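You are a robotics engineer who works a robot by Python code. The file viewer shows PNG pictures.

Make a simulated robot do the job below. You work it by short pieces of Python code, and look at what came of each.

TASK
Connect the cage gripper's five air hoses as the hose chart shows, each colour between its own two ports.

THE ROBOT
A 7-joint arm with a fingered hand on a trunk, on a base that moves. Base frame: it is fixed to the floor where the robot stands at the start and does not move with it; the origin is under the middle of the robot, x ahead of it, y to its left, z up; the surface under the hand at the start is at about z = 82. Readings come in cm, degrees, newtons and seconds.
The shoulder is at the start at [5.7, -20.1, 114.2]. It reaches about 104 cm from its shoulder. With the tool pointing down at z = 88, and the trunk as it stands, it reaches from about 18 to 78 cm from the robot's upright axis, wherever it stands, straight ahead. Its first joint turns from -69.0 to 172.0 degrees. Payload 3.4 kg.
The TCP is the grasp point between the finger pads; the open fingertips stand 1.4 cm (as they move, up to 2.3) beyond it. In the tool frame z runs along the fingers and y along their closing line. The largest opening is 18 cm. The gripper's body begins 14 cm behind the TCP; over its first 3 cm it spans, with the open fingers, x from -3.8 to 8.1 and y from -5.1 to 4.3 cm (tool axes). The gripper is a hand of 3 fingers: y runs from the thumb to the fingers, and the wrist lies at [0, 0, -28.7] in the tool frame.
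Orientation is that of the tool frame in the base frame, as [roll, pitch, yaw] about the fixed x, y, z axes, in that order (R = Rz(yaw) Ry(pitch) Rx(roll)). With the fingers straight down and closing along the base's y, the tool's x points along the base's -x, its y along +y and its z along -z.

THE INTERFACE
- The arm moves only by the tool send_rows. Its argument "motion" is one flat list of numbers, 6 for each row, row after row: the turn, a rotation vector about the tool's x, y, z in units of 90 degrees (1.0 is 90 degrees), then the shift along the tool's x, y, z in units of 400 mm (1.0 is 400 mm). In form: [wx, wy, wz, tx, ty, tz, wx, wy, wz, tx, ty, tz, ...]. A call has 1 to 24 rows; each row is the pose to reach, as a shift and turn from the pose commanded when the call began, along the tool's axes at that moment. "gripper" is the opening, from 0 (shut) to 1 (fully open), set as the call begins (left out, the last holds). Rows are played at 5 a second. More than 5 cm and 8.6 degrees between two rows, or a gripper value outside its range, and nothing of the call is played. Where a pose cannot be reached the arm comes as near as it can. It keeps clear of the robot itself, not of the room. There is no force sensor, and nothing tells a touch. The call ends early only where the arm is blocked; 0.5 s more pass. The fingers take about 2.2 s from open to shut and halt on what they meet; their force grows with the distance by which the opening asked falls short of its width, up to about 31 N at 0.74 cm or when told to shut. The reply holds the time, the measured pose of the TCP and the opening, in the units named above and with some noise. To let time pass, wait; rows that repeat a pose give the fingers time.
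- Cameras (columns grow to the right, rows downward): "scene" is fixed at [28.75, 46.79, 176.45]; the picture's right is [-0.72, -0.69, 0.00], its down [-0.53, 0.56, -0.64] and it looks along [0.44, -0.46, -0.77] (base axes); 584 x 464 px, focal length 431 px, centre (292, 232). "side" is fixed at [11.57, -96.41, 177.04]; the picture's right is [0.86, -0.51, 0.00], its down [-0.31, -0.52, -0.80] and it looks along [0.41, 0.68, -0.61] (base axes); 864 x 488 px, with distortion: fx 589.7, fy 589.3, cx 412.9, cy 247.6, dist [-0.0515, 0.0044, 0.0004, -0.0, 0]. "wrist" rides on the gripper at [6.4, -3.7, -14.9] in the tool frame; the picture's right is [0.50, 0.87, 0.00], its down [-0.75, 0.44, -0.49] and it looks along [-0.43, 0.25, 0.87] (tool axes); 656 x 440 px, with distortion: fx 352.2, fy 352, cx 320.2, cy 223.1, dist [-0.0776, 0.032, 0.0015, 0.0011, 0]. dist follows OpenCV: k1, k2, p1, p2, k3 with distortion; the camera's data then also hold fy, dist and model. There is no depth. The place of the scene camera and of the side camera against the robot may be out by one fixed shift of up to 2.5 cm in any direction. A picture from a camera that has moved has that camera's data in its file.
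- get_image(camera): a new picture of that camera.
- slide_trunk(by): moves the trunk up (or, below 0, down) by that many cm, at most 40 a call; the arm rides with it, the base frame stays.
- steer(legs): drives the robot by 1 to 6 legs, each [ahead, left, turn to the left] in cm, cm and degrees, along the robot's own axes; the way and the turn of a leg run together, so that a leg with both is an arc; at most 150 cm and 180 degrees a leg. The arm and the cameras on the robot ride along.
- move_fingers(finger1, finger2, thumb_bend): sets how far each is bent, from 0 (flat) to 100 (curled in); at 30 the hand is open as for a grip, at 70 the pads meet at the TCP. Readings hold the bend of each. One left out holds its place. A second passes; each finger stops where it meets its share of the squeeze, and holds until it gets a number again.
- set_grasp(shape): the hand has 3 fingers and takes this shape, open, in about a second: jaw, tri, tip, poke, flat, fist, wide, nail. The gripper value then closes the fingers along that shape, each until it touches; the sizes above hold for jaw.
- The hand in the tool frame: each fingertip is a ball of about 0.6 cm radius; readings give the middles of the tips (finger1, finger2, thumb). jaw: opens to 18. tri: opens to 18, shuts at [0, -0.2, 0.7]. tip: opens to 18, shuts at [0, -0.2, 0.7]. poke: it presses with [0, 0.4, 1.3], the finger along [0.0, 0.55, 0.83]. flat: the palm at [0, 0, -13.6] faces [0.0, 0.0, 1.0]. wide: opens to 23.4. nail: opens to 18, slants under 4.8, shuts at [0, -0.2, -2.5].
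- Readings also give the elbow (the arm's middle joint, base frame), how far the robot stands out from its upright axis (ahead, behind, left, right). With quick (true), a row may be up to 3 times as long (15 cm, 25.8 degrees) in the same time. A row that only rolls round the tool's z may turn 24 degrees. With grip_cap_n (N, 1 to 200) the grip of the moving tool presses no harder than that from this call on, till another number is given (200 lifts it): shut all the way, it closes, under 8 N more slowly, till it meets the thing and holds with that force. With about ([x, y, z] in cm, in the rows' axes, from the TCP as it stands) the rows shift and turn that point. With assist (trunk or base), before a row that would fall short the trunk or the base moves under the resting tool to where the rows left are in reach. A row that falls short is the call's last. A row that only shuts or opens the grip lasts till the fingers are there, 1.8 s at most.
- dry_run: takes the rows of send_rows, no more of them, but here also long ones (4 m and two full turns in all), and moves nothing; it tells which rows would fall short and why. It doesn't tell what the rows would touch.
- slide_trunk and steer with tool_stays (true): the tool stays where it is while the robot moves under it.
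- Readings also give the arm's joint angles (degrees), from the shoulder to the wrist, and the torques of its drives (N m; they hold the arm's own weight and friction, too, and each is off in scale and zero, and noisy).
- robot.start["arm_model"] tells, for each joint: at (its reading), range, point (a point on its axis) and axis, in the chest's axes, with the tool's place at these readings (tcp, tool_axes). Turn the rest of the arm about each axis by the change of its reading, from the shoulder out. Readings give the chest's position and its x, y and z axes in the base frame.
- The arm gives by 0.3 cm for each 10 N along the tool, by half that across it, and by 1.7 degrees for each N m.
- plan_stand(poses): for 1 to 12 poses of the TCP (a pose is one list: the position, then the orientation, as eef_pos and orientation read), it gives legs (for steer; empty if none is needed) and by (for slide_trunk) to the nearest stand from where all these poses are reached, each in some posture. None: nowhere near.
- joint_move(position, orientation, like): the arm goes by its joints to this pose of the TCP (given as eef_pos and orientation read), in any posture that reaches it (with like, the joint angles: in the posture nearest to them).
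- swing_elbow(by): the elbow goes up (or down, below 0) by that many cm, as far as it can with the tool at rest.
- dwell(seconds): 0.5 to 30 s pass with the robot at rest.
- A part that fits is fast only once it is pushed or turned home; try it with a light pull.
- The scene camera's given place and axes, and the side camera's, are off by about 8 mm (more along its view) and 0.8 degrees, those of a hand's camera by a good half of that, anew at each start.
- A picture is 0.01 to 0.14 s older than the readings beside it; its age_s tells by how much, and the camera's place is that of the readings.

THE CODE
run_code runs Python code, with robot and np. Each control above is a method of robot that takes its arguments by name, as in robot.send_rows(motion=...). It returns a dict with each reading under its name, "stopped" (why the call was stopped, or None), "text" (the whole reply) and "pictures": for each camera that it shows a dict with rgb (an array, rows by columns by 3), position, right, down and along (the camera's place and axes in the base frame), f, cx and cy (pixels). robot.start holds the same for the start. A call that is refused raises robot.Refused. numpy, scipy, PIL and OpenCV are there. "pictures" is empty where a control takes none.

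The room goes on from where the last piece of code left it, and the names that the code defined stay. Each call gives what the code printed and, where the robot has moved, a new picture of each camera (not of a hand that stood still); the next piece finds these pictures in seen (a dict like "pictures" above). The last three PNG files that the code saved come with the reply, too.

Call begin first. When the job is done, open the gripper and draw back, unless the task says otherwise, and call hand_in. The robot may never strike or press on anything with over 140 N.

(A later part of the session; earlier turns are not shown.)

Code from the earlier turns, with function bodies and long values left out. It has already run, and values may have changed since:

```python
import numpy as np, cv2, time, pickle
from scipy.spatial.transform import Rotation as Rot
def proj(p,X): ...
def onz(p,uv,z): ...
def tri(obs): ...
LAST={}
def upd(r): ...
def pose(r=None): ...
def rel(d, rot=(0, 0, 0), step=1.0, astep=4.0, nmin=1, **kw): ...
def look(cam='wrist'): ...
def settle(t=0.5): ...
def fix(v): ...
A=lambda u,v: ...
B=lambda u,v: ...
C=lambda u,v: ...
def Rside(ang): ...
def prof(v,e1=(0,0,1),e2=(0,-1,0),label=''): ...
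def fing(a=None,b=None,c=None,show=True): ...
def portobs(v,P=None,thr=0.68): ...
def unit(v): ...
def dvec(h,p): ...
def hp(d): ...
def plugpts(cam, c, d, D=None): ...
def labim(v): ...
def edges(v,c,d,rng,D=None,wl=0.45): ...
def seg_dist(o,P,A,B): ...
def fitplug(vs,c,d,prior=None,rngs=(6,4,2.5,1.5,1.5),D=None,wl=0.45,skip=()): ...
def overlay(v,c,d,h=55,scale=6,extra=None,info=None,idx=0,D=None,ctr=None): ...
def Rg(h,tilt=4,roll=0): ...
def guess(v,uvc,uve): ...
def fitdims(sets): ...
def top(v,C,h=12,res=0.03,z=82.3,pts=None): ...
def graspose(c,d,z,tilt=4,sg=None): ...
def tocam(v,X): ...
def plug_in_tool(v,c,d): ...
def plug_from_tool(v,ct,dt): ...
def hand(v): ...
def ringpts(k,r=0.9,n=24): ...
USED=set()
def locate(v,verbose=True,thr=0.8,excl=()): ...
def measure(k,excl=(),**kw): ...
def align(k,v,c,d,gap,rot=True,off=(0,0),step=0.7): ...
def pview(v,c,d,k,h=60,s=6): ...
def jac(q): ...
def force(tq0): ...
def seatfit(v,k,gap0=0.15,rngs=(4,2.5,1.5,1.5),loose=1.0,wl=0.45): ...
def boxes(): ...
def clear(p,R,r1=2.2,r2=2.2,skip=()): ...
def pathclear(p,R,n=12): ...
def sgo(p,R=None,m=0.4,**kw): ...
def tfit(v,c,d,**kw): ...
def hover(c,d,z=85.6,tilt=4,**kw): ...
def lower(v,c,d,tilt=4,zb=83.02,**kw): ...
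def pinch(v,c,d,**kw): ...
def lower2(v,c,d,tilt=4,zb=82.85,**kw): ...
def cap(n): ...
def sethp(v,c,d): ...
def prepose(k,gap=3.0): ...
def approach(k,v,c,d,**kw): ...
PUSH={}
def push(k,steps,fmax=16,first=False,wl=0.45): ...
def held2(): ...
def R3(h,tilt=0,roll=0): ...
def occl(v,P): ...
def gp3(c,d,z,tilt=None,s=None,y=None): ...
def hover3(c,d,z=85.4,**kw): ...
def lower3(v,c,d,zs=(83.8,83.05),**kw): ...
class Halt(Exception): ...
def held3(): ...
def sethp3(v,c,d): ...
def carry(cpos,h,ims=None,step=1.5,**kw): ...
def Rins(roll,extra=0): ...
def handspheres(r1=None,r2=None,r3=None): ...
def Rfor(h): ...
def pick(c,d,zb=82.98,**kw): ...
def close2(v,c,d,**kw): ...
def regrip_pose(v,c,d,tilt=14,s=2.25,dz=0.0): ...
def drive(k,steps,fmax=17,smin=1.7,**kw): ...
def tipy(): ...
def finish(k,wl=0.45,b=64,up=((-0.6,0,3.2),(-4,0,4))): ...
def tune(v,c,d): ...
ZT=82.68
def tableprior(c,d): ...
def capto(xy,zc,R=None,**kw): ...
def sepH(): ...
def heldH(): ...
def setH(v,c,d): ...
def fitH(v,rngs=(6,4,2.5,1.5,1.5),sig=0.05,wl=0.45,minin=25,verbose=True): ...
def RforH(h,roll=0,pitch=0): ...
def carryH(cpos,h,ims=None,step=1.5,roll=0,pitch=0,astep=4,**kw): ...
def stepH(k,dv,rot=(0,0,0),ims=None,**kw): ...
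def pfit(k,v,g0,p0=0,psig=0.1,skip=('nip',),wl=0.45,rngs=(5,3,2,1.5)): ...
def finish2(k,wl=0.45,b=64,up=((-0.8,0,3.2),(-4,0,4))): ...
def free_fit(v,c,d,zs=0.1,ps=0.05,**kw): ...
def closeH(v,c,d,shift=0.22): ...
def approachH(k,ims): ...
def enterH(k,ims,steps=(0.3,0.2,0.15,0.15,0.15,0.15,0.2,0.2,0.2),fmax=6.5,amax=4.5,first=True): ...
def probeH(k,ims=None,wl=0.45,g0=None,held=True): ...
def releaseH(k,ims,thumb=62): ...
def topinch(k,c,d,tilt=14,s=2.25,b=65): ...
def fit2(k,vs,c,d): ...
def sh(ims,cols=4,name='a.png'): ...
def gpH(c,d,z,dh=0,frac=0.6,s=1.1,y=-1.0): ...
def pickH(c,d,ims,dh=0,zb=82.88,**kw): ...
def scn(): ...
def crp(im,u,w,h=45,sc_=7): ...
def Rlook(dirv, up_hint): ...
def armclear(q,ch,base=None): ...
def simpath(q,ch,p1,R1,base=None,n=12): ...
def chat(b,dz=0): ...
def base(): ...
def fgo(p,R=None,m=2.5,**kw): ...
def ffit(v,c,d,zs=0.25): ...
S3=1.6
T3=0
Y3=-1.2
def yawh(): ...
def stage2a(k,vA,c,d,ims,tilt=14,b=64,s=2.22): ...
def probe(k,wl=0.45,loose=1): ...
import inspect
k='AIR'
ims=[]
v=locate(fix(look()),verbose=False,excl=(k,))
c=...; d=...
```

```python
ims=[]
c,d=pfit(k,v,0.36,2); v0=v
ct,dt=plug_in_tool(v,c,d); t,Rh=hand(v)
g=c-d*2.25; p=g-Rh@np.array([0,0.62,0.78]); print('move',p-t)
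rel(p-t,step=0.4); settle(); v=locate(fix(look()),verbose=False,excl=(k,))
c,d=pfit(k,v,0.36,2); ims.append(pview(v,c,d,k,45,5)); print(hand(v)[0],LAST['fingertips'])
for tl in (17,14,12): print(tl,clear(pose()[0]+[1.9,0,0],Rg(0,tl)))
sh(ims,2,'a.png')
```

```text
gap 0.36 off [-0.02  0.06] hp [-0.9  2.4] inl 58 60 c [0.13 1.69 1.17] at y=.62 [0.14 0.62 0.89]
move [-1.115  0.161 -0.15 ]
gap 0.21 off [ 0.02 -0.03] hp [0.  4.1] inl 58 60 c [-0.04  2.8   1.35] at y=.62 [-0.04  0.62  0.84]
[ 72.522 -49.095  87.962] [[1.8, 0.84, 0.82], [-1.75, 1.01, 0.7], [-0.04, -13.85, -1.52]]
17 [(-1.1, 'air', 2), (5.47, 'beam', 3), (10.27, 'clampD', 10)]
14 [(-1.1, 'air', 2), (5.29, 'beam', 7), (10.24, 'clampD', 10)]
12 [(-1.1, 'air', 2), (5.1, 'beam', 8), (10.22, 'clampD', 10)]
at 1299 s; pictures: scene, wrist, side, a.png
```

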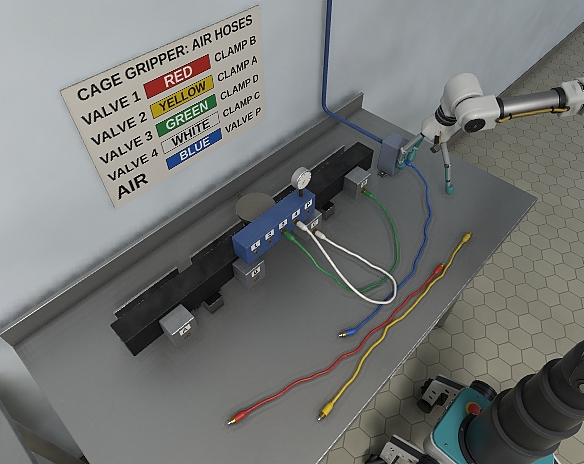

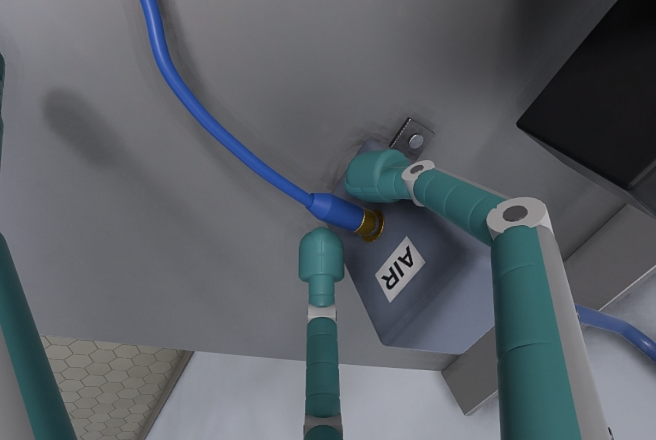

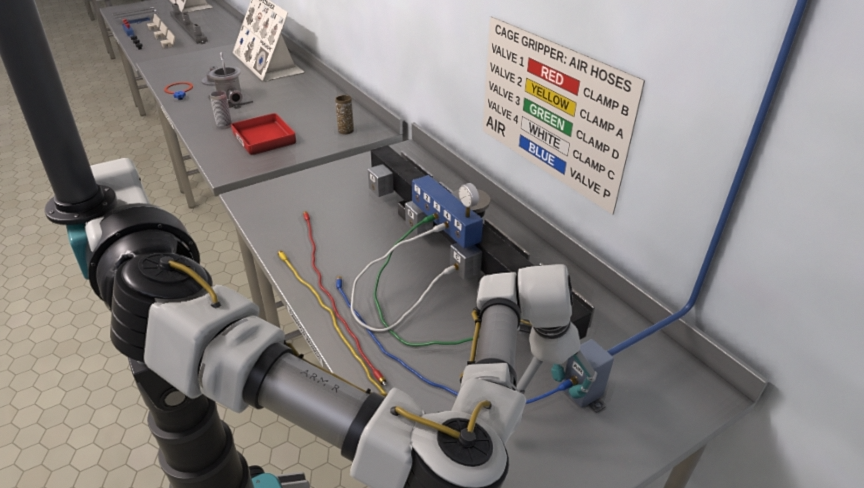

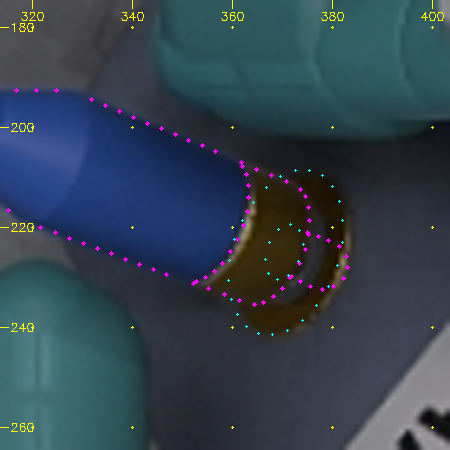

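```python
ims=[]
rel([-0.05,-0.03,-0.04],step=0.3); settle()
PUSH['tq0']=np.array(LAST['joint torques']); fing(70,70); settle(); v,c,d=probe(k); ims.append(pview(v,c,d,k,45,4))
rel([0.35,-0.03,0.12],step=0.25); settle(); v,c,d=probe(k); ims.append(pview(v,c,d,k,45,4))
if held2():
    rel([0.35,-0.03,0.06],step=0.25); settle(); v,c,d=probe(k); ims.append(pview(v,c,d,k,45,4))
sh(ims,3,'a.png')
```

```text
(70, 70, None) [[1.03, 0.46, 0.85], [-0.99, 0.42, 0.87], [-0.04, -13.85, -1.52]] [68.0, 68.0, 0.0] None
gap 0.32 inl 24 off [-0.02 -0.01] hp [-1.2  2.1] F [-3.2 -0.1 -0.9] tips [ 1.03  0.42  0.82 -0.99  0.42  0.87] s 2.18 piv [0.03 0.84] tcp [ 72.57 -49.16  88.12]
gap 0.30 inl 28 off [-0.03 -0.04] hp [-0.3  4. ] F [ 0.7 -0.1  0. ] tips [ 1.08  0.31  0.92 -1.04  0.31  0.92] s 2.16 piv [0.04 0.88] tcp [ 72.74 -49.21  88.09]
gap 0.39 inl 27 off [ 0.03 -0.04] hp [-0.5  3.1] F [ 3.1 -0.2 -0.1] tips [ 1.12  0.07  0.89 -1.02  0.06  0.76] s 2.17 piv [0.07 0.78] tcp [ 72.89 -49.18  88.11]
at 1304 s; pictures: scene, wrist, side, a.png
```

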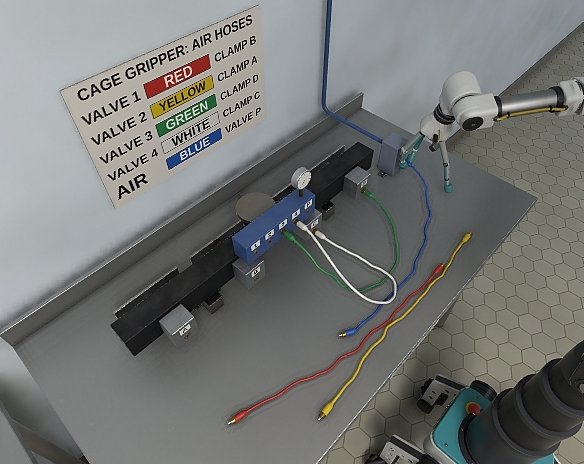

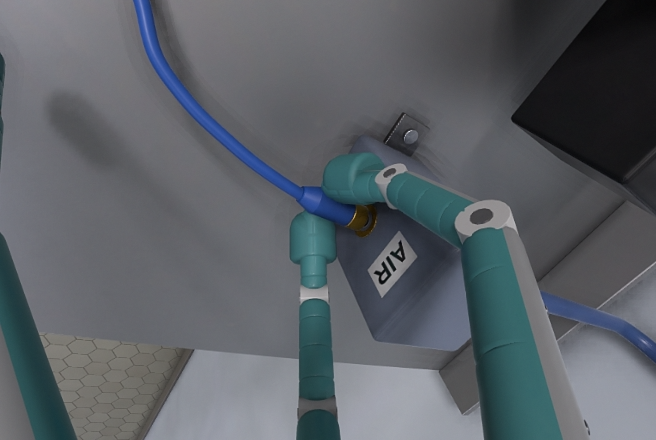

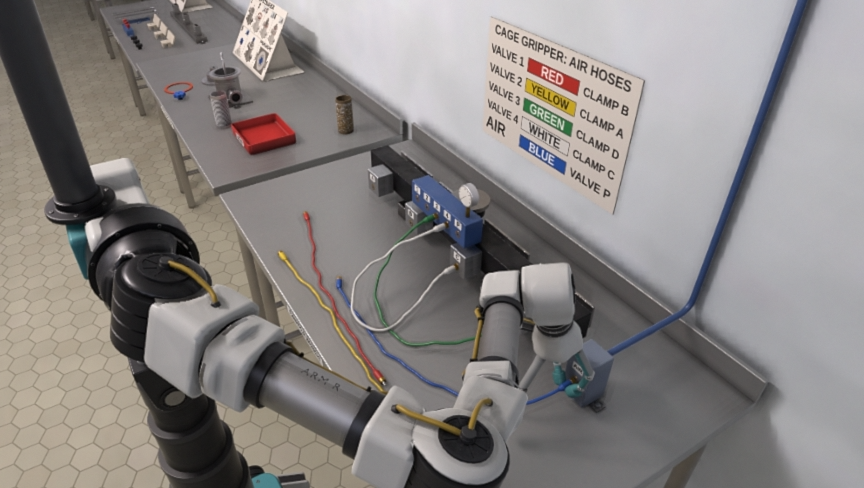

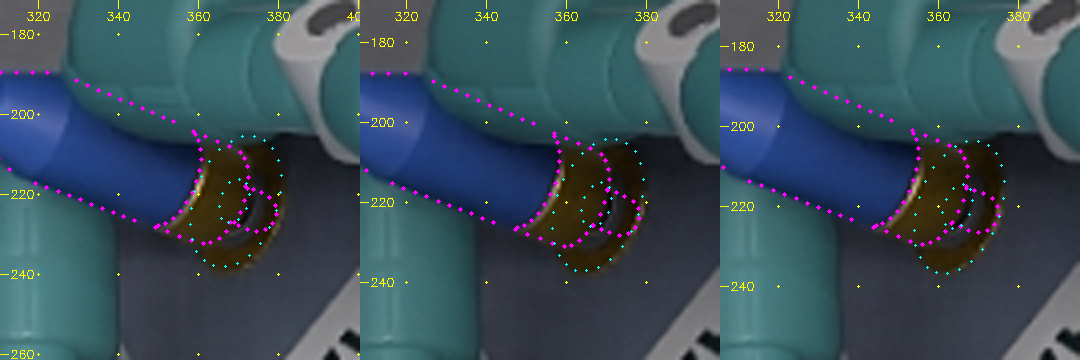

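```python
ims=[]
for dv in ([0.4,0,0.08],[0.35,0,0.03],[0.3,0,0]):
    rel(dv,step=0.25); settle(); v,c,d=probe(k); ims.append(pview(v,c,d,k,45,4))
    if not held2() or PUSH['gap']<0.15: break
sh(ims,3,'a.png')
```

```text
gap 0.26 inl 28 off [-0.05 -0.01] hp [-0.9  2.2] F [ 6.6 -0.1 -0.8] tips [ 1.07 -0.19  0.82 -1.04 -0.19  0.8 ] s 2.12 piv [0.07 0.72] tcp [ 73.32 -49.24  88.19]
gap 0.33 inl 28 off [ 0.03 -0.04] hp [-0.9  2.8] F [8.8 0.3 0. ] tips [ 1.13 -0.32  0.84 -1.02 -0.36  0.84] s 2.08 piv [0.03 0.73] tcp [ 73.45 -49.13  88.19]
gap 0.34 inl 28 off [ 0.05 -0.07] hp [-0.2  4.5] F [10.5 -0.1 -0.4] tips [ 1.04 -0.44  0.83 -0.99 -0.53  0.71] s 2.08 piv [0.06 0.65] tcp [ 73.63 -49.16  88.07]
at 1308 s; pictures: scene, wrist, side, a.png
```

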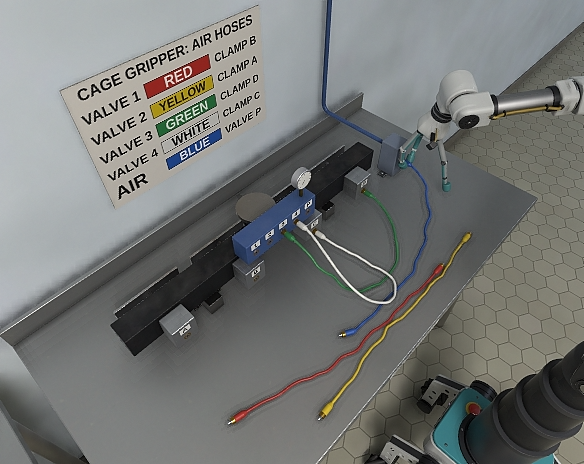

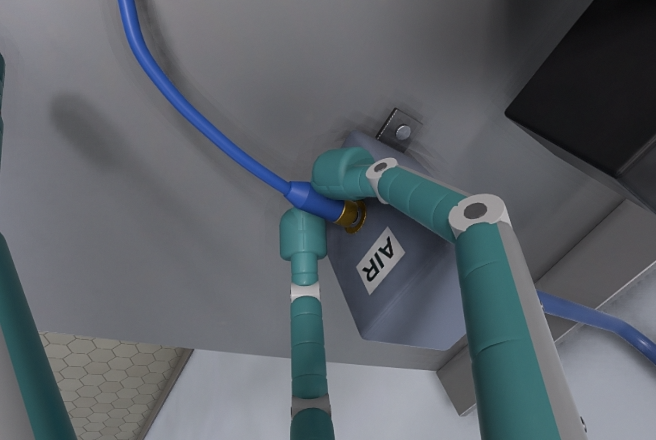

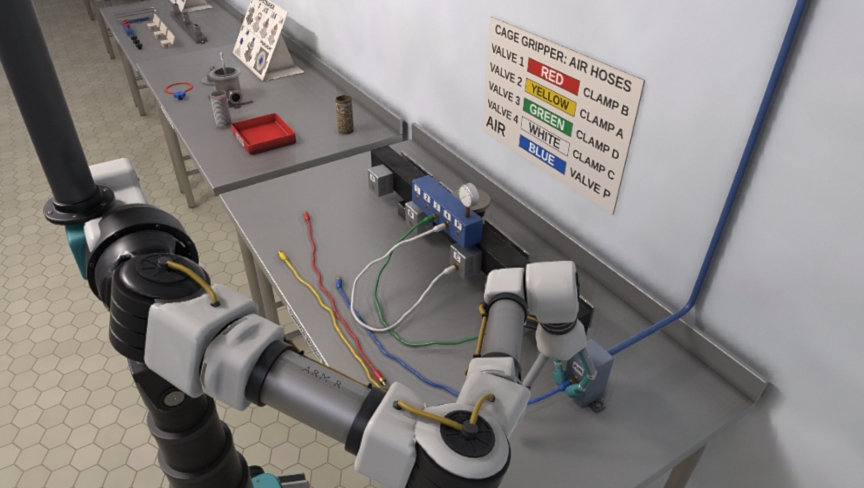

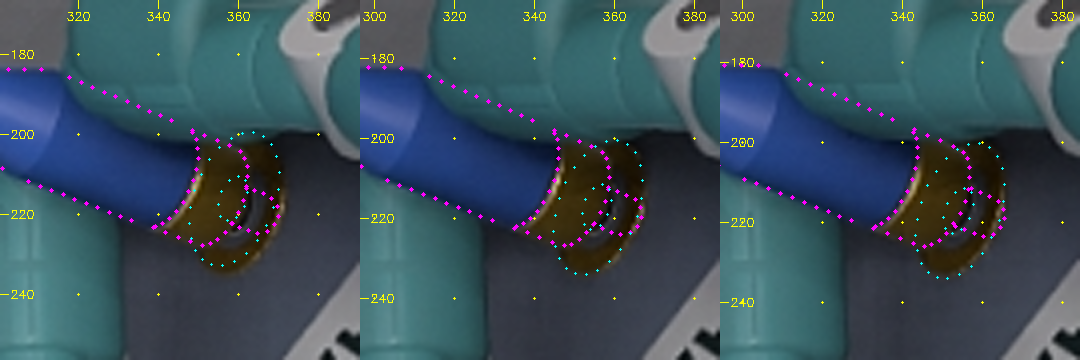

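```python
ims=[]
for dv in ([0.2,0,0.1],[0.2,0,0.02],[0.2,0,0]):
    rel(dv,step=0.25); settle(); v,c,d=probe(k); ims.append(pview(v,c,d,k,45,4))
    if not held2() or PUSH['gap']<0.15: break
sh(ims,3,'a.png')
```

```text
gap 0.19 inl 27 off [-0.06 -0.01] hp [-0.6  2.8] F [10.4 -0.3  0.8] tips [ 1.06 -0.58  0.77 -0.94 -0.54  0.68] s 2.05 piv [0.05 0.68] tcp [ 73.85 -49.24  88.23]
gap 0.06 inl 24 off [-0.01 -0.04] hp [0.  3.3] F [11.2 -0.2  0.3] tips [ 1.06 -0.58  0.77 -0.94 -0.54  0.68] s 2.04 piv [0.05 0.68] tcp [ 73.99 -49.22  88.19]
at 1310 s; pictures: scene, wrist, side, a.png
```

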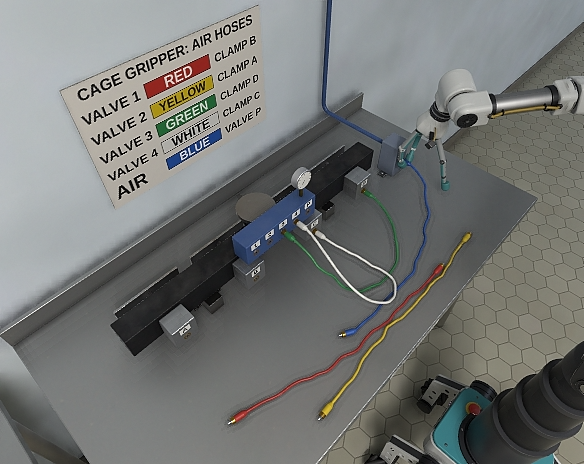

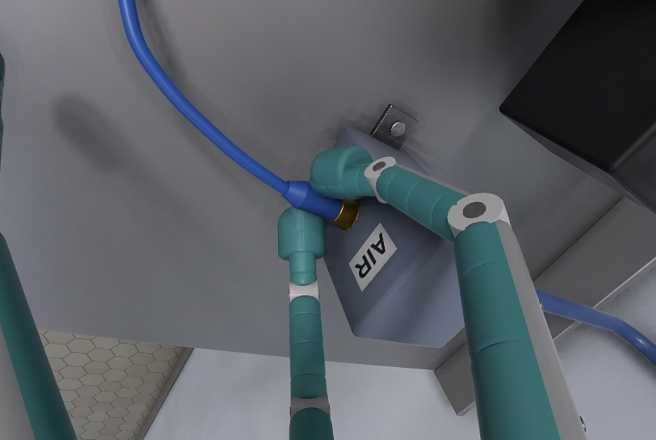

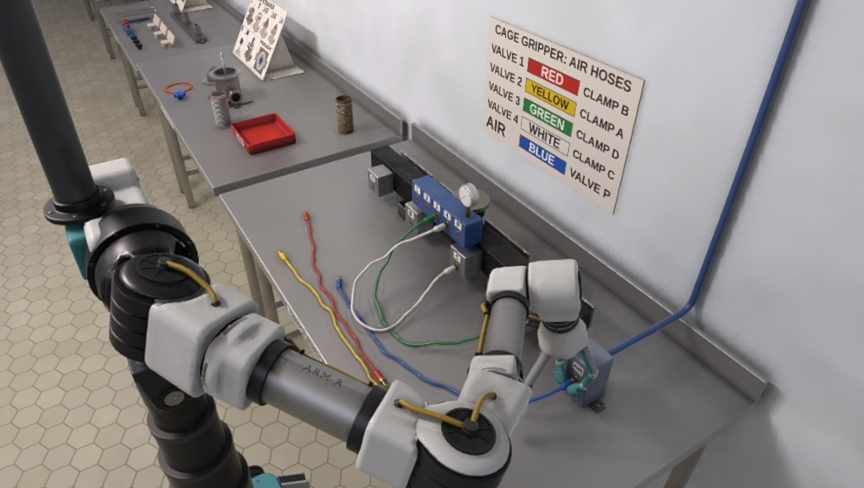

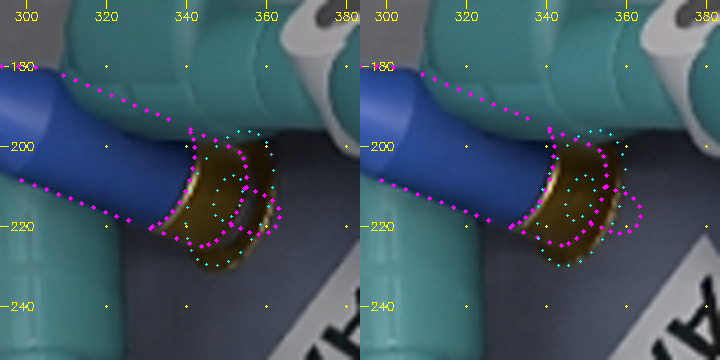

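```python
ims=[]
rel([0.15,0,0],step=0.25); settle(); v,c,d=probe(k); ims.append(pview(v,c,d,k,45,5))
try:
    if held2(): ims+=finish2(k)
except Halt as e: print('HALT',e)
sh(ims,3,'a.png'); print(USED)
```

```text
gap 0.02 inl 28 off [ 0.04 -0.03] hp [-0.1  2.1] F [12.5 -0.1  0.3] tips [ 1.06 -0.58  0.77 -1.02 -0.72  0.75] s 2.04 piv [0.07 0.64] tcp [ 74.12 -49.18  88.23]
gap 0.06 inl 26 off [ 0.   -0.02] hp [0.1 0.8] F [-2.5 -0.8  1.5] tips [ 1.13  0.08  0.94 -0.96  0.11  0.9 ] s 2.21 piv [0.06 0.84] tcp [ 73.11 -49.22  88.27]
gap -0.05 inl 27 off [ 0.01 -0.  ] hp [-0.4 -2.2] F [-8.3 -0.8  1.2] tips [ 1.12  0.74  0.96 -1.01  0.63  0.99] s 2.16 piv [0.04 0.98] tcp [ 72.61 -49.17  88.36]
gap -0.10 inl 40 off [-0.1  -0.03] hp [0.6 2.2] F [ 0.4  0.1 -0.4] tips [ 1.72  0.97  0.71 -1.73  1.01  0.7 ] s 2.67 piv [0.02 1.33] tcp [ 71.81 -49.3   88.38]
DONE AIR gaps 0.05647456026360942 -0.04951045623101891 -0.09926972687378566
{'4', 'D', 'C', '3', 'AIR'}
at 1321 s; pictures: scene, wrist, side, a.png
```

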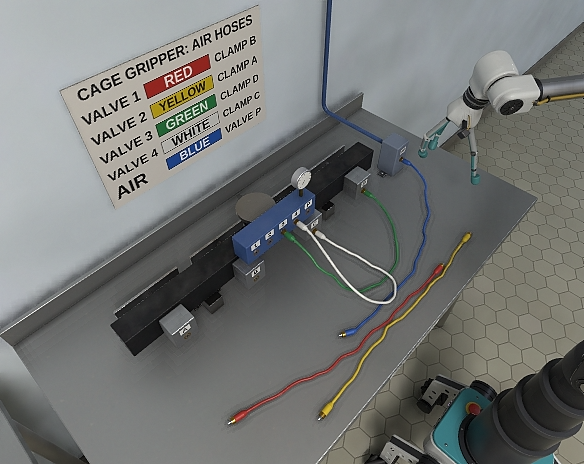

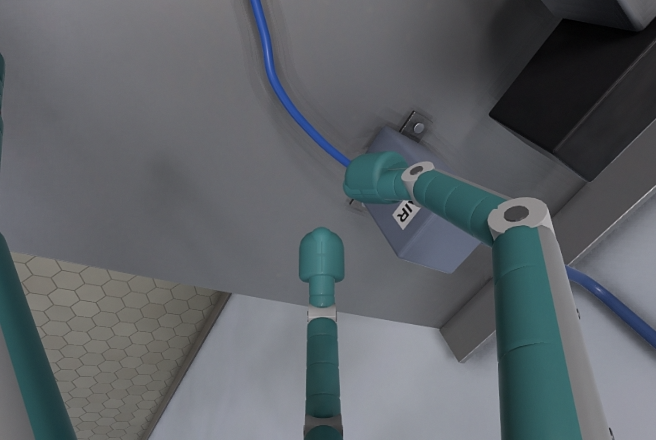

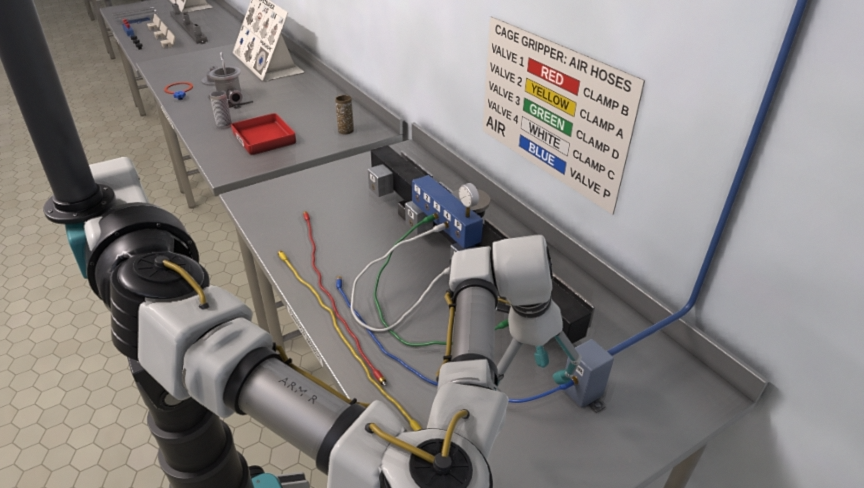

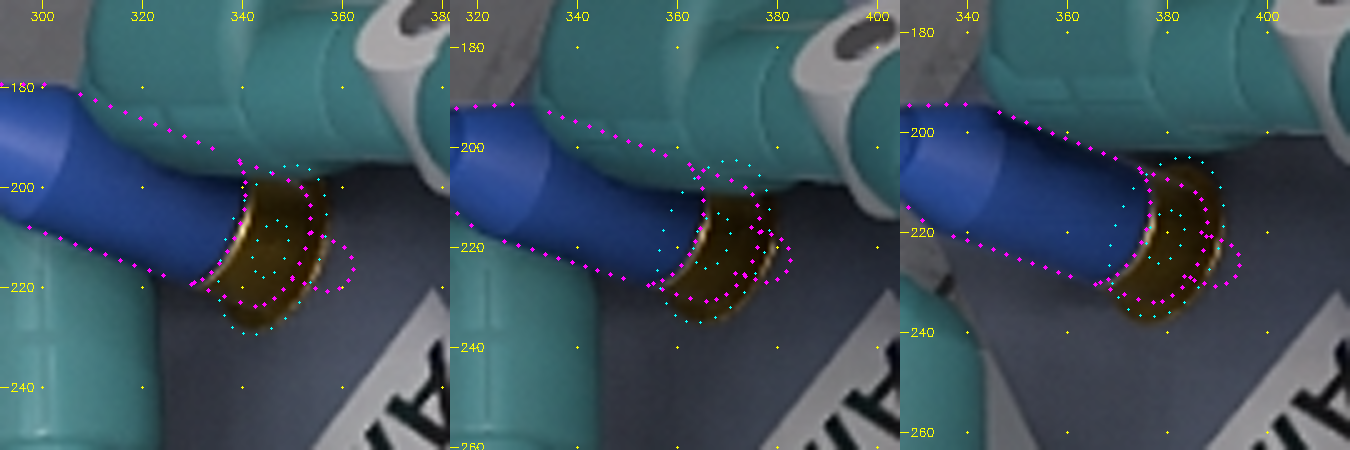

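```python
print(pose(),base())
ok=sgo([62,-45,104],Rg(0,0),step=2.5,astep=6)
fing(69,69,62); 
upd(robot.steer(legs=[[0,14,0]])); print(base(),pose()[0])
ok=fgo([56,-10,104],R3(20,0),step=3,astep=8); settle()
v1=fix(look()); print(pose()[0],LAST['joint angles'])
```

```text
(array([ 66.91, -49.13,  95.51]), array([[ 0.002,  0.954,  0.299],
       [ 1.   , -0.002, -0.001],
       [ 0.   ,  0.299, -0.954]])) [  9.79 -15.82   0.2 ]
(69, 69, 62) [[0.76, 0.4, 0.68], [-0.73, 0.45, 0.74], [0.02, -3.75, 1.24]] [69.0, 69.0, 62.0] None
[ 9.89 -2.09  0.  ] [ 61.94 -33.53 103.56]
sim [  87.   37.  -77.  125.   93. -101.  -22.] (20.8, 'top') 0.000
   at [ 56.   -7.5 104. ] [88.6, 35.9, -78.2, 125.4, 94.0, -100.7, -20.3] [45.48, -41.73, 126.76] [(21.1, 'top'), (42.2, 'wall')]
[ 55.98  -9.49 103.92] [88.4, 36.4, -78.1, 125.6, 94.0, -100.6, -20.5]
at 1330 s; pictures: scene, wrist, side
```

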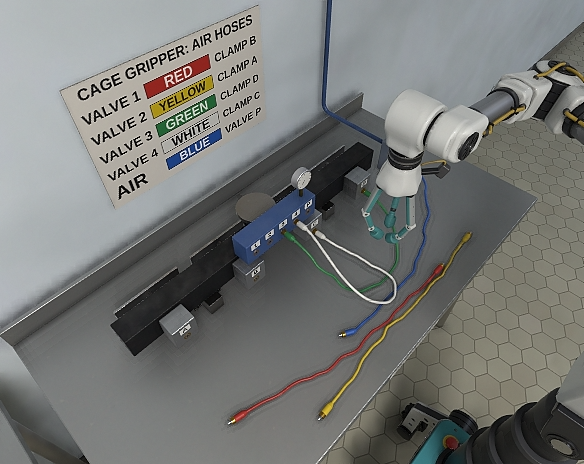

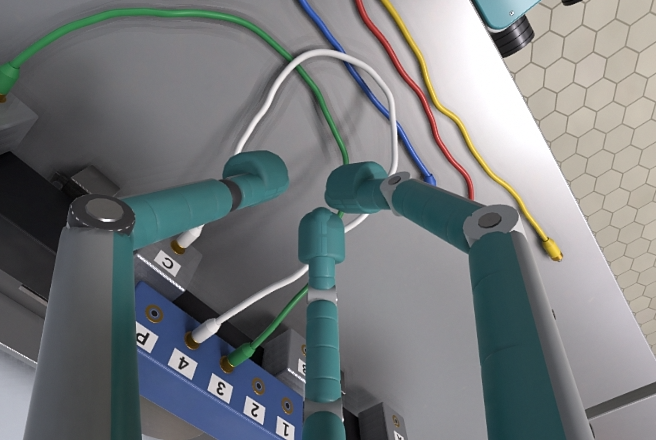

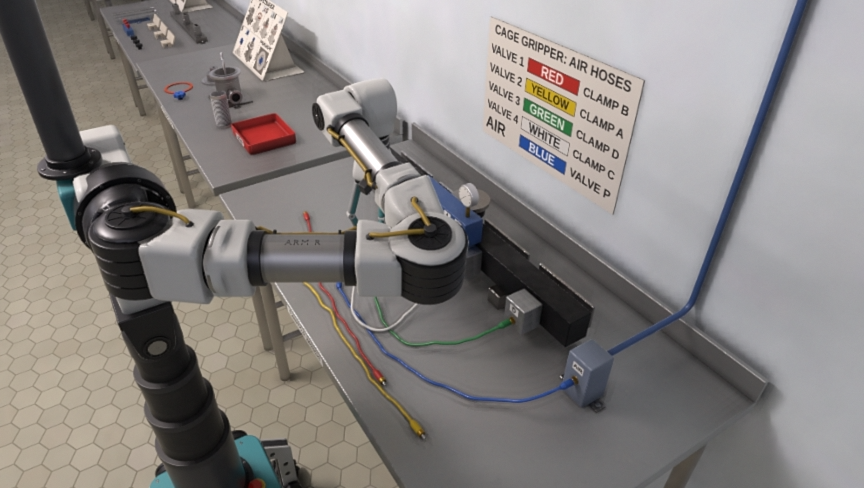

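```python
ok=fgo([53,3,100],R3(90,0),step=3,astep=8); settle()
v2=fix(look()); print(pose()[0],LAST['joint angles'])
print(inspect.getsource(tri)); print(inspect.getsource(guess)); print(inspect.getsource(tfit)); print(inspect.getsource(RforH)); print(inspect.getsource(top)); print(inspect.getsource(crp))
```

```text
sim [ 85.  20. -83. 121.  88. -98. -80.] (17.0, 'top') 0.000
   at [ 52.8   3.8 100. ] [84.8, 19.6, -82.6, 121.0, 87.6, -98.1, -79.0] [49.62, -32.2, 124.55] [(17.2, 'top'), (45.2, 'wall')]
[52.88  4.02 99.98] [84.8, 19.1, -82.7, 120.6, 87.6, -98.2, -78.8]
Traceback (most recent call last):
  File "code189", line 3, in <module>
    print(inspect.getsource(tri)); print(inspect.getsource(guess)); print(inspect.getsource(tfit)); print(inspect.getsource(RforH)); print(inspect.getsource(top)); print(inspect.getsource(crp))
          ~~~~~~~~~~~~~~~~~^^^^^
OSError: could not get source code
at 1333 s; pictures: scene, wrist, side
```

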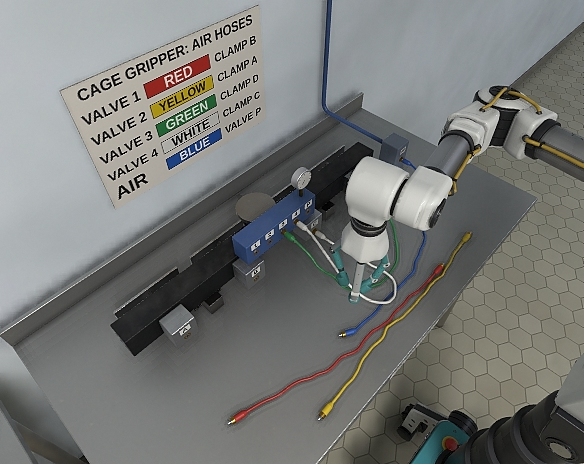

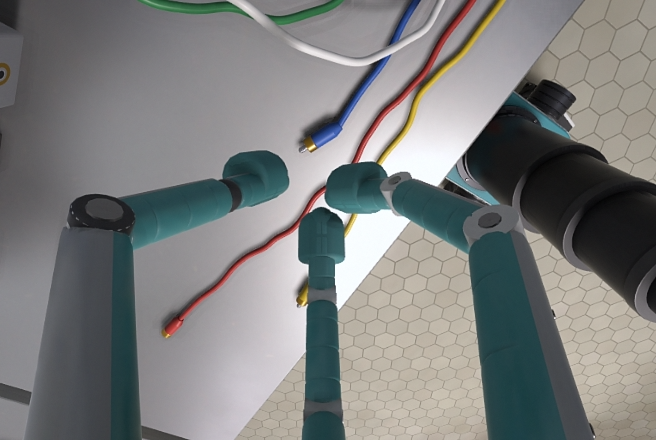

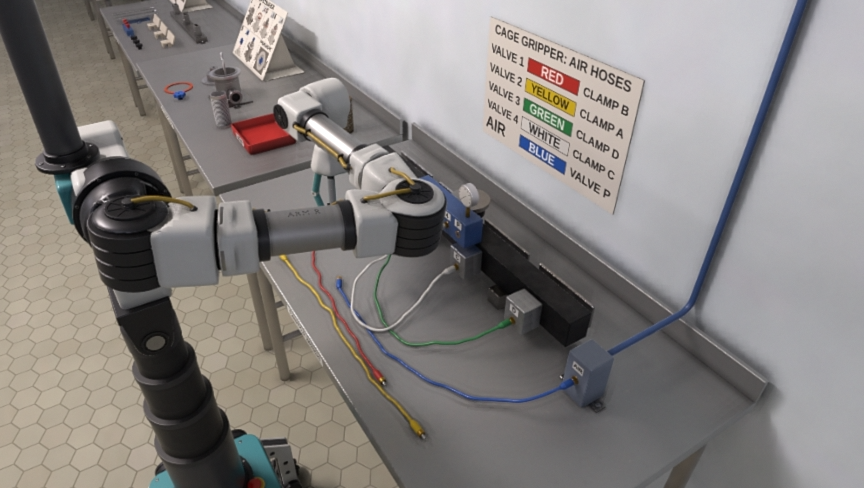

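```python
c,d=guess(v2,(309,145),(341,126)); c,d=tfit(v2,c,d); print(c,hp(d))
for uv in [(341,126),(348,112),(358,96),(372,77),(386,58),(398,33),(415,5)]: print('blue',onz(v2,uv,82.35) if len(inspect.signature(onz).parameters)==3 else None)
for uv in [(355,160),(370,132),(390,107),(420,80),(440,45),(470,5)]: print('red',onz(v2,uv,82.35))
print('white cross blue? ',tri([(v1,(330,52)),(v2,(430,22))]))
sh([overlay(v2,c,d,70,4)],1,'a.png')
```

```text
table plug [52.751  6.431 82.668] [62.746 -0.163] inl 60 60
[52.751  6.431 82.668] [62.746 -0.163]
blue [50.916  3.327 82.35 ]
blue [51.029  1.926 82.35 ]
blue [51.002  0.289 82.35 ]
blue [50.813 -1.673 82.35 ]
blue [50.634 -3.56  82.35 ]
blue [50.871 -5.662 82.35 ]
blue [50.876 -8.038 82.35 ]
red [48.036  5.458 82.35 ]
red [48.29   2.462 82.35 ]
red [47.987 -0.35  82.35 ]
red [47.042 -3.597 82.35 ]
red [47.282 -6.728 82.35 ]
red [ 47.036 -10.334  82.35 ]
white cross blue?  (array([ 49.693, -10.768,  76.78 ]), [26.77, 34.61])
at 1333 s; pictures: a.png
```

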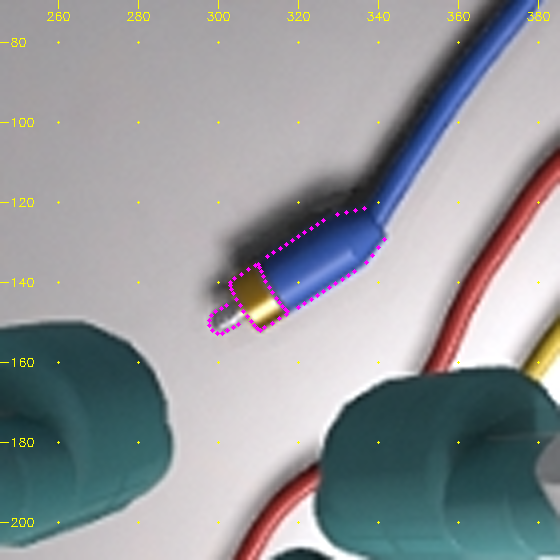

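```python
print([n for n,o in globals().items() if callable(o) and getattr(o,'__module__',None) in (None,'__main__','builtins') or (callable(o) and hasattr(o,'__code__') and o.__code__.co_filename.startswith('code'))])
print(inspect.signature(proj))
W1=np.array([(243,150),(252,125),(268,102),(280,80),(297,60),(325,52),(355,60),(380,80),(392,100),(395,130),(395,165)],float)
def dense(W,n=20): return np.concatenate([np.linspace(a,b,n) for a,b in zip(W[:-1],W[1:])])
D1=dense(W1)
for uv in [(250,12),(270,31),(300,48),(330,57),(360,61),(385,52),(405,40),(425,27),(440,5)]:
    best=[]
    for z in np.arange(82.4,97,0.1):
        P=onz(v2,uv,z); u=np.ravel(proj(v1,P))[:2]; best.append((np.linalg.norm(D1-u,axis=1).min(),z,P))
    e=[b for i,b in enumerate(best[1:-1],1) if b[0]<best[i-1][0] and b[0]<=best[i+1][0] and b[0]<2]
    print(uv,[np.round(b[2],1) for b in e])
```

```text
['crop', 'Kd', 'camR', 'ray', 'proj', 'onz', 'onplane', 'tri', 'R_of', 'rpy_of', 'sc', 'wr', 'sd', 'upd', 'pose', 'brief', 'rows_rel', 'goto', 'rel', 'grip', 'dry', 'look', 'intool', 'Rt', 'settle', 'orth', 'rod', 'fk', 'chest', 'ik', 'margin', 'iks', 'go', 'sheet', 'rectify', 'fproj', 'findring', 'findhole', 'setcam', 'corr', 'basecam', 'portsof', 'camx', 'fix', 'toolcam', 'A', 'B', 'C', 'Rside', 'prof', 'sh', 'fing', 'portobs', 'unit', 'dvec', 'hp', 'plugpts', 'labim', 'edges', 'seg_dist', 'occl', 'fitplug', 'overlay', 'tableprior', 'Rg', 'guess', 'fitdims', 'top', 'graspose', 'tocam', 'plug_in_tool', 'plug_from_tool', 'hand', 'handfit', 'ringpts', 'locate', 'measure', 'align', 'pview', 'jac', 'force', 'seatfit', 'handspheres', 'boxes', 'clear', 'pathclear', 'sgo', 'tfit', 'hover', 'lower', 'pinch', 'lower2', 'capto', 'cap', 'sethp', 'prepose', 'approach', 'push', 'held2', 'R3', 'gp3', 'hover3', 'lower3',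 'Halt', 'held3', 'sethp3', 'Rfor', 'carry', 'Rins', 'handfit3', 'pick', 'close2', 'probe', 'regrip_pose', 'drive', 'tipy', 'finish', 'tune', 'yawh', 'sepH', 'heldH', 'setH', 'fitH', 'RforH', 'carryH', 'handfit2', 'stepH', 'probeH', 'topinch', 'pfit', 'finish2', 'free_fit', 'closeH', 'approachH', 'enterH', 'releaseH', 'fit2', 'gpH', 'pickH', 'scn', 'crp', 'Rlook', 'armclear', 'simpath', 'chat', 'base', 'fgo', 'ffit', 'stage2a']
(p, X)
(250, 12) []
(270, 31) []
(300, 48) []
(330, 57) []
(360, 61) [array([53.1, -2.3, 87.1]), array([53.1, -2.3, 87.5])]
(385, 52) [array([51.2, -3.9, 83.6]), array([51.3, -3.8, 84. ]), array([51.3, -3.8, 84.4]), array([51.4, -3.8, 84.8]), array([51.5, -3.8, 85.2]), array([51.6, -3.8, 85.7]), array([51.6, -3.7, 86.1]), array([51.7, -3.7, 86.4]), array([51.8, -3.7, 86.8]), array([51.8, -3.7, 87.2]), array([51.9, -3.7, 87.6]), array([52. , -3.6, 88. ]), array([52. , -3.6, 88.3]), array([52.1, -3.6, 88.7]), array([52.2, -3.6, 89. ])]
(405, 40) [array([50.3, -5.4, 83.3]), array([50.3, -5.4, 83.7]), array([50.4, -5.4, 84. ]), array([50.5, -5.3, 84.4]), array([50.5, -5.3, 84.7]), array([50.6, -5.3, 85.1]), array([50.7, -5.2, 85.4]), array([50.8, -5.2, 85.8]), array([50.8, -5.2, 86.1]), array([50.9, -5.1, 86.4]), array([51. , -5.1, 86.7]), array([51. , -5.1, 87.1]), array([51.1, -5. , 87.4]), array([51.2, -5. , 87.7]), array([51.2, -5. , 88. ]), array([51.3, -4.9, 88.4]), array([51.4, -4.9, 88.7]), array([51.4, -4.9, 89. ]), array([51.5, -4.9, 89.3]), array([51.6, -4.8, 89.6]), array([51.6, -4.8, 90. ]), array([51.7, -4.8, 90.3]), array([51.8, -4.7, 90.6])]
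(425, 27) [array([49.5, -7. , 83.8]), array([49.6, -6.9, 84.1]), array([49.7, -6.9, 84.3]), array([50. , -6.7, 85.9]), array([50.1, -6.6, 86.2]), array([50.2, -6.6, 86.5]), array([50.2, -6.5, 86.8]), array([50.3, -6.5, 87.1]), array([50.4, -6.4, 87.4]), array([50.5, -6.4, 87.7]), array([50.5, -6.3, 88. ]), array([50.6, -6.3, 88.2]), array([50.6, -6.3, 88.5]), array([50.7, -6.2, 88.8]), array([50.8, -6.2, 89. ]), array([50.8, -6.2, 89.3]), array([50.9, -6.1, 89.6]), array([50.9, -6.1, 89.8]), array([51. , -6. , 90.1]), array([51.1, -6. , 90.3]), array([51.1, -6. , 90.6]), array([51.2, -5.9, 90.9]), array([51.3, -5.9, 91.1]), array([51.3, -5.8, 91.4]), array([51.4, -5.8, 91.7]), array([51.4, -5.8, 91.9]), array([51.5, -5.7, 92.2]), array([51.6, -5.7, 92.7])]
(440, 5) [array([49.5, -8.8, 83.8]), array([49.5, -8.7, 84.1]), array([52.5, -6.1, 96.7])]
at 1333 s; pictures: none, as the robot has not moved
```

```python
print(T3,S3,Y3)
def pick3(c,d,ims,zb=82.88,s=1.7):
    fing(69,69,60,show=False)
    p,R=gp3(c,d,85.6,tilt=0,s=s,y=-1.2); print('clear',clear(p-[0,0,2.5],R))
    if not (sgo(p+[0,0,4],R,step=2) and sgo(p,R,step=1.5)): raise Halt('move')
    settle(); v=fix(look()); c,d=tfit(v,c,d); ims.append(overlay(v,c,d,70,4))
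    for z in (83.9,zb):
        p,R=gp3(c,d,z,tilt=0,s=s,y=-1.2); t,Rh=hand(v); rv=Rot.from_matrix(R@Rh.T).as_rotvec(degrees=True)
        rel(p-t,rv if z>83.5 else (0,0,0),step=0.6); settle(); v=fix(look()); c,d=tfit(v,c,d,rngs=(4,2.5,1.5,1.5))
        print('  in tool',plug_in_tool(v,c,d),'tcp',hand(v)[0],LAST['joint torques'][:4],LAST['fingertips'])
    ims.append(overlay(v,c,d,70,4)); return v,c,d
ims=[]
try:
    v,c,d=pick3(c,d,ims)
except Halt as e: print('HALT',e)
sh(ims,2,'a.png')
```

```text
0 1.6 -1.2
clear [(16.47, 'plug3', 42), (17.28, 'plug4', 42), (18.82, 'plugC', 42)]
table plug [52.775  6.349 82.718] [62.87  -0.389] inl 58 60
table plug [52.803  6.328 82.683] [62.897 -0.443] inl 57 60
  in tool (array([-1.662, -1.218,  1.908]), array([-1.   ,  0.001,  0.007])) tcp [50.96   5.407 84.591] [19.08, -0.81, 8.88, 2.99] [[0.76, 0.4, 0.68], [-0.73, 0.45, 0.74], [0.02, -2.91, 0.66]]
table plug [52.805  6.298 82.718] [62.635 -0.574] inl 54 60
  in tool (array([-1.727, -1.19 ,  0.84 ]), array([-1.   , -0.001,  0.009])) tcp [50.956  5.31  83.56 ] [18.98, -1.86, 8.86, 3.13] [[0.76, 0.4, 0.68], [-0.73, 0.45, 0.74], [0.02, -2.91, 0.66]]
at 1341 s; pictures: scene, wrist, side, a.png
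```

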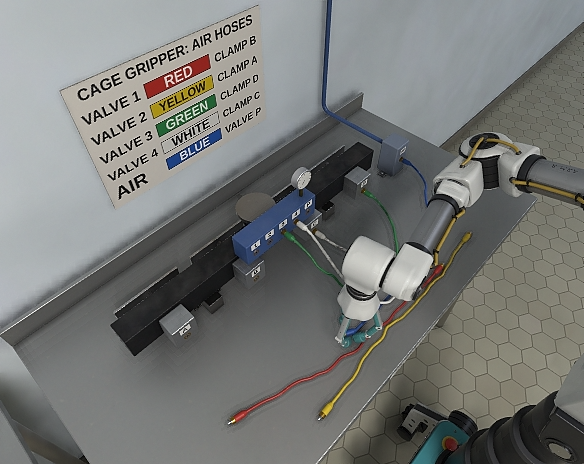

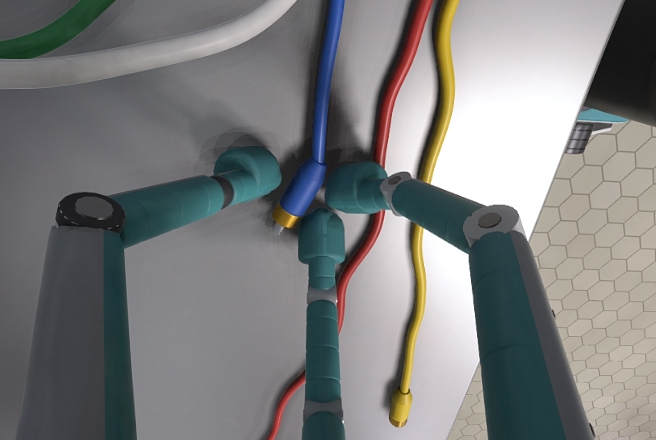

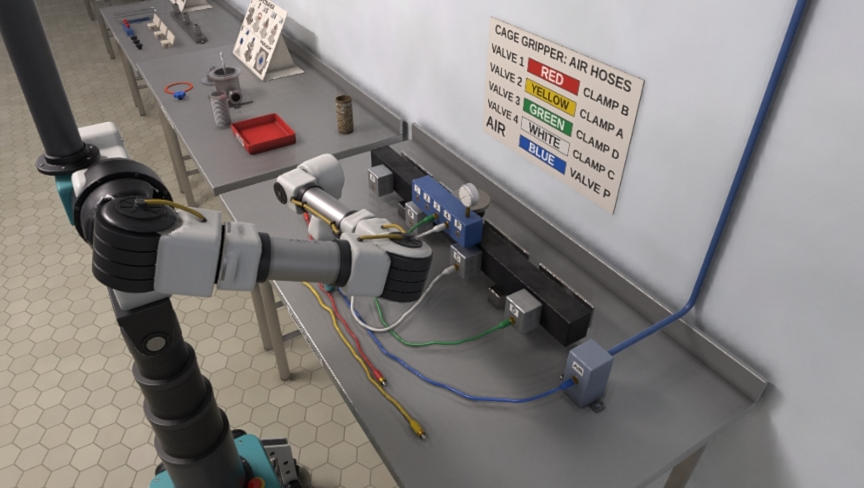

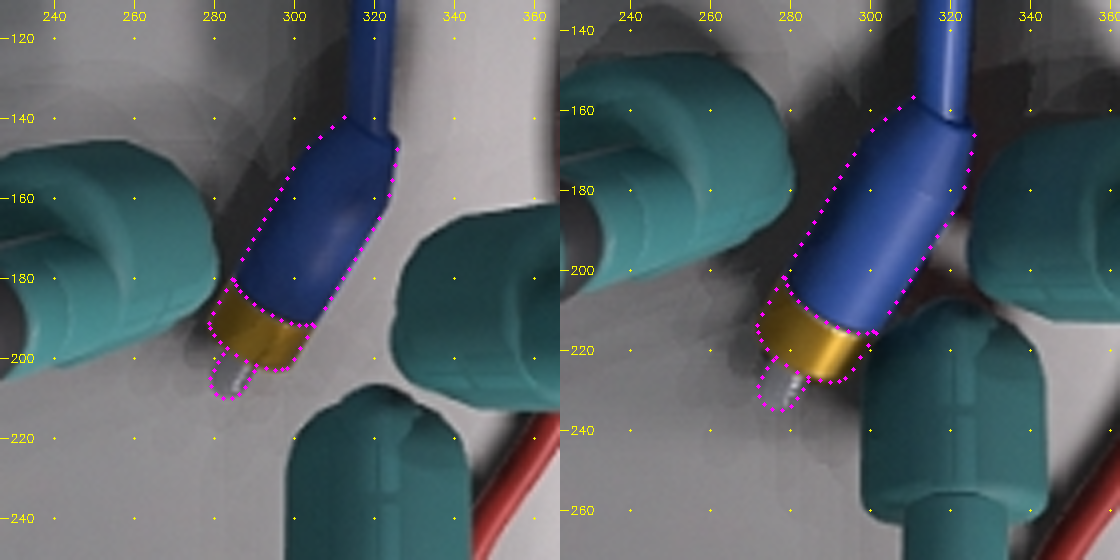

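```python
def close3(v,c,d,shift=0.18):
    t,R=hand(v); rel(R@np.array([0,-shift,0]),step=0.2); settle()
    fing(71,71,70); settle(); print('sep %.2f'%sepH())
    if not (1.75<sepH()<2.4): raise Halt('no plug grip')
    v=fix(look()); c,d=tfit(v,c,d); setH(v,c,d); return v,c,d
ims=[]
try:
    v,c,d=close3(v,c,d); ims.append(overlay(v,c,d,70,4))
    J=c-3.6*d; J[2]=83.1
    v,c,d=carryH(J+3.6*d*[1,1,0],hp(d)[0],ims,step=0.4,minin=10)
    Jn=J+[0.3,0.1,0]
    v,c,d=carryH(Jn+3.6*dvec(78,0),78,ims,step=0.5,minin=10)
    v,c,d=carryH(Jn+3.6*dvec(94,0),94,ims,step=0.5,minin=10)
except Halt as e: print('HALT',e)
sh(ims,4,'a.png')
```

```text
(71, 71, 70) [[0.42, 0.44, 0.68], [-0.39, 0.59, 0.61], [-0.05, -1.43, 1.0]] [70.0, 70.0, 69.0] None
sep 2.00
table plug [52.521  6.491 82.686] [68.281  0.27 ] inl 18 25
  grip in tool [-1.786 -0.798  1.073] [-0.995  0.096 -0.005] joint [ 1.798 -1.145  1.092]
t 1344.6 in hand c [-1.76 -0.48  1.05] jt [ 1.84 -0.58  1.08] yaw/tilt 1.6 -0.6 | world [52.17  6.57 83.  ] hp [64.3  0.6] inl 27 29 sep 2.00
t 1345.9 in hand c [-1.76 -0.49  1.04] jt [ 1.84 -0.6   1.07] yaw/tilt 1.7 -0.5 | world [52.18  6.79 83.12] hp [78.3 -0.2] inl 28 28 sep 2.00
t 1347.2 in hand c [-1.77 -0.51  1.08] jt [ 1.83 -0.59  1.08] yaw/tilt 1.3 0.0 | world [51.09  6.69 83.11] hp [93.9 -0.6] inl 28 30 sep 2.00
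at 1347 s; pictures: scene, wrist, side
```

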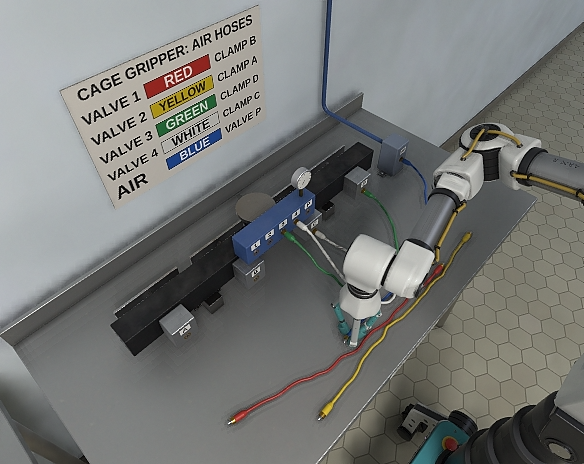

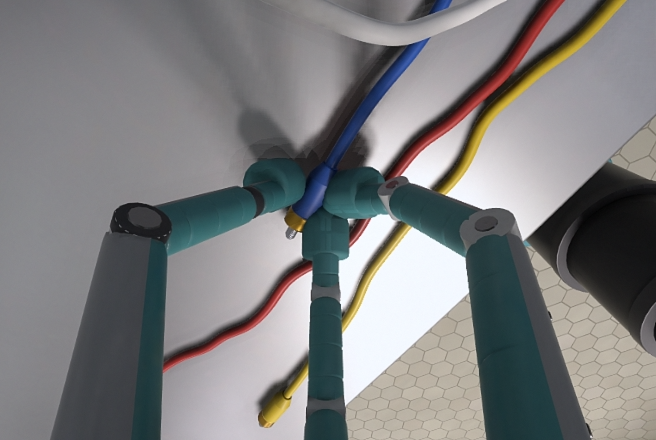

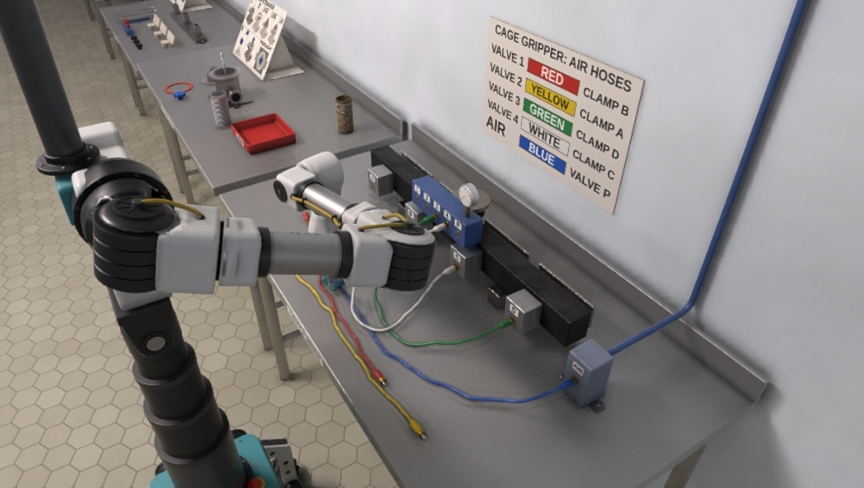

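```python
for uv,z in [((331,163),83.05),((345,137),82.9),((362,112),82.7),((385,85),82.5)]: print(onz(v,uv,z))
ims=[]
def setdown3(cpos,h,ims):
    v,c,d=carryH([cpos[0],cpos[1],82.85],h,ims,step=0.4,minin=10)
    fing(69,69,65,show=False); fing(69,69,60,show=False); settle()
    rel([0,0,2.6],step=0.8); settle(); v=fix(look()); c,d=tfit(v,c*[1,1,0]+[0,0,ZT],unit(d*[1,1,0])); ims.append(overlay(v,c,d,90,3)); return v,c,d
try:
    Jn=Jn+[0.0,0.2,0]
    v,c,d=carryH(Jn+3.6*dvec(100,0),100,ims,step=0.5,minin=10)
    v,c,d=setdown3(c,99,ims)
except Halt as e: print('HALT',e)
sh(ims,3,'a.png')
```

```text
[51.325  3.021 83.05 ]
[51.439  1.661 82.9  ]
[51.397  0.331 82.7  ]
[51.183 -1.172 82.5  ]
t 1348.1 in hand c [-1.77 -0.5   1.09] jt [ 1.82 -0.59  1.08] yaw/tilt 1.4 0.2 | world [50.85  6.94 83.03] hp [100.   -0.2] inl 28 29 sep 2.00
t 1348.8 in hand c [-1.78 -0.51  1.12] jt [ 1.82 -0.58  1.08] yaw/tilt 1.1 0.5 | world [50.87  6.92 82.87] hp [98.9 -0.3] inl 26 28 sep 2.00
table plug [50.904  7.385 82.68 ] [85.842  0.031] inl 15 17
at 1353 s; pictures: scene, wrist, side, a.png
```

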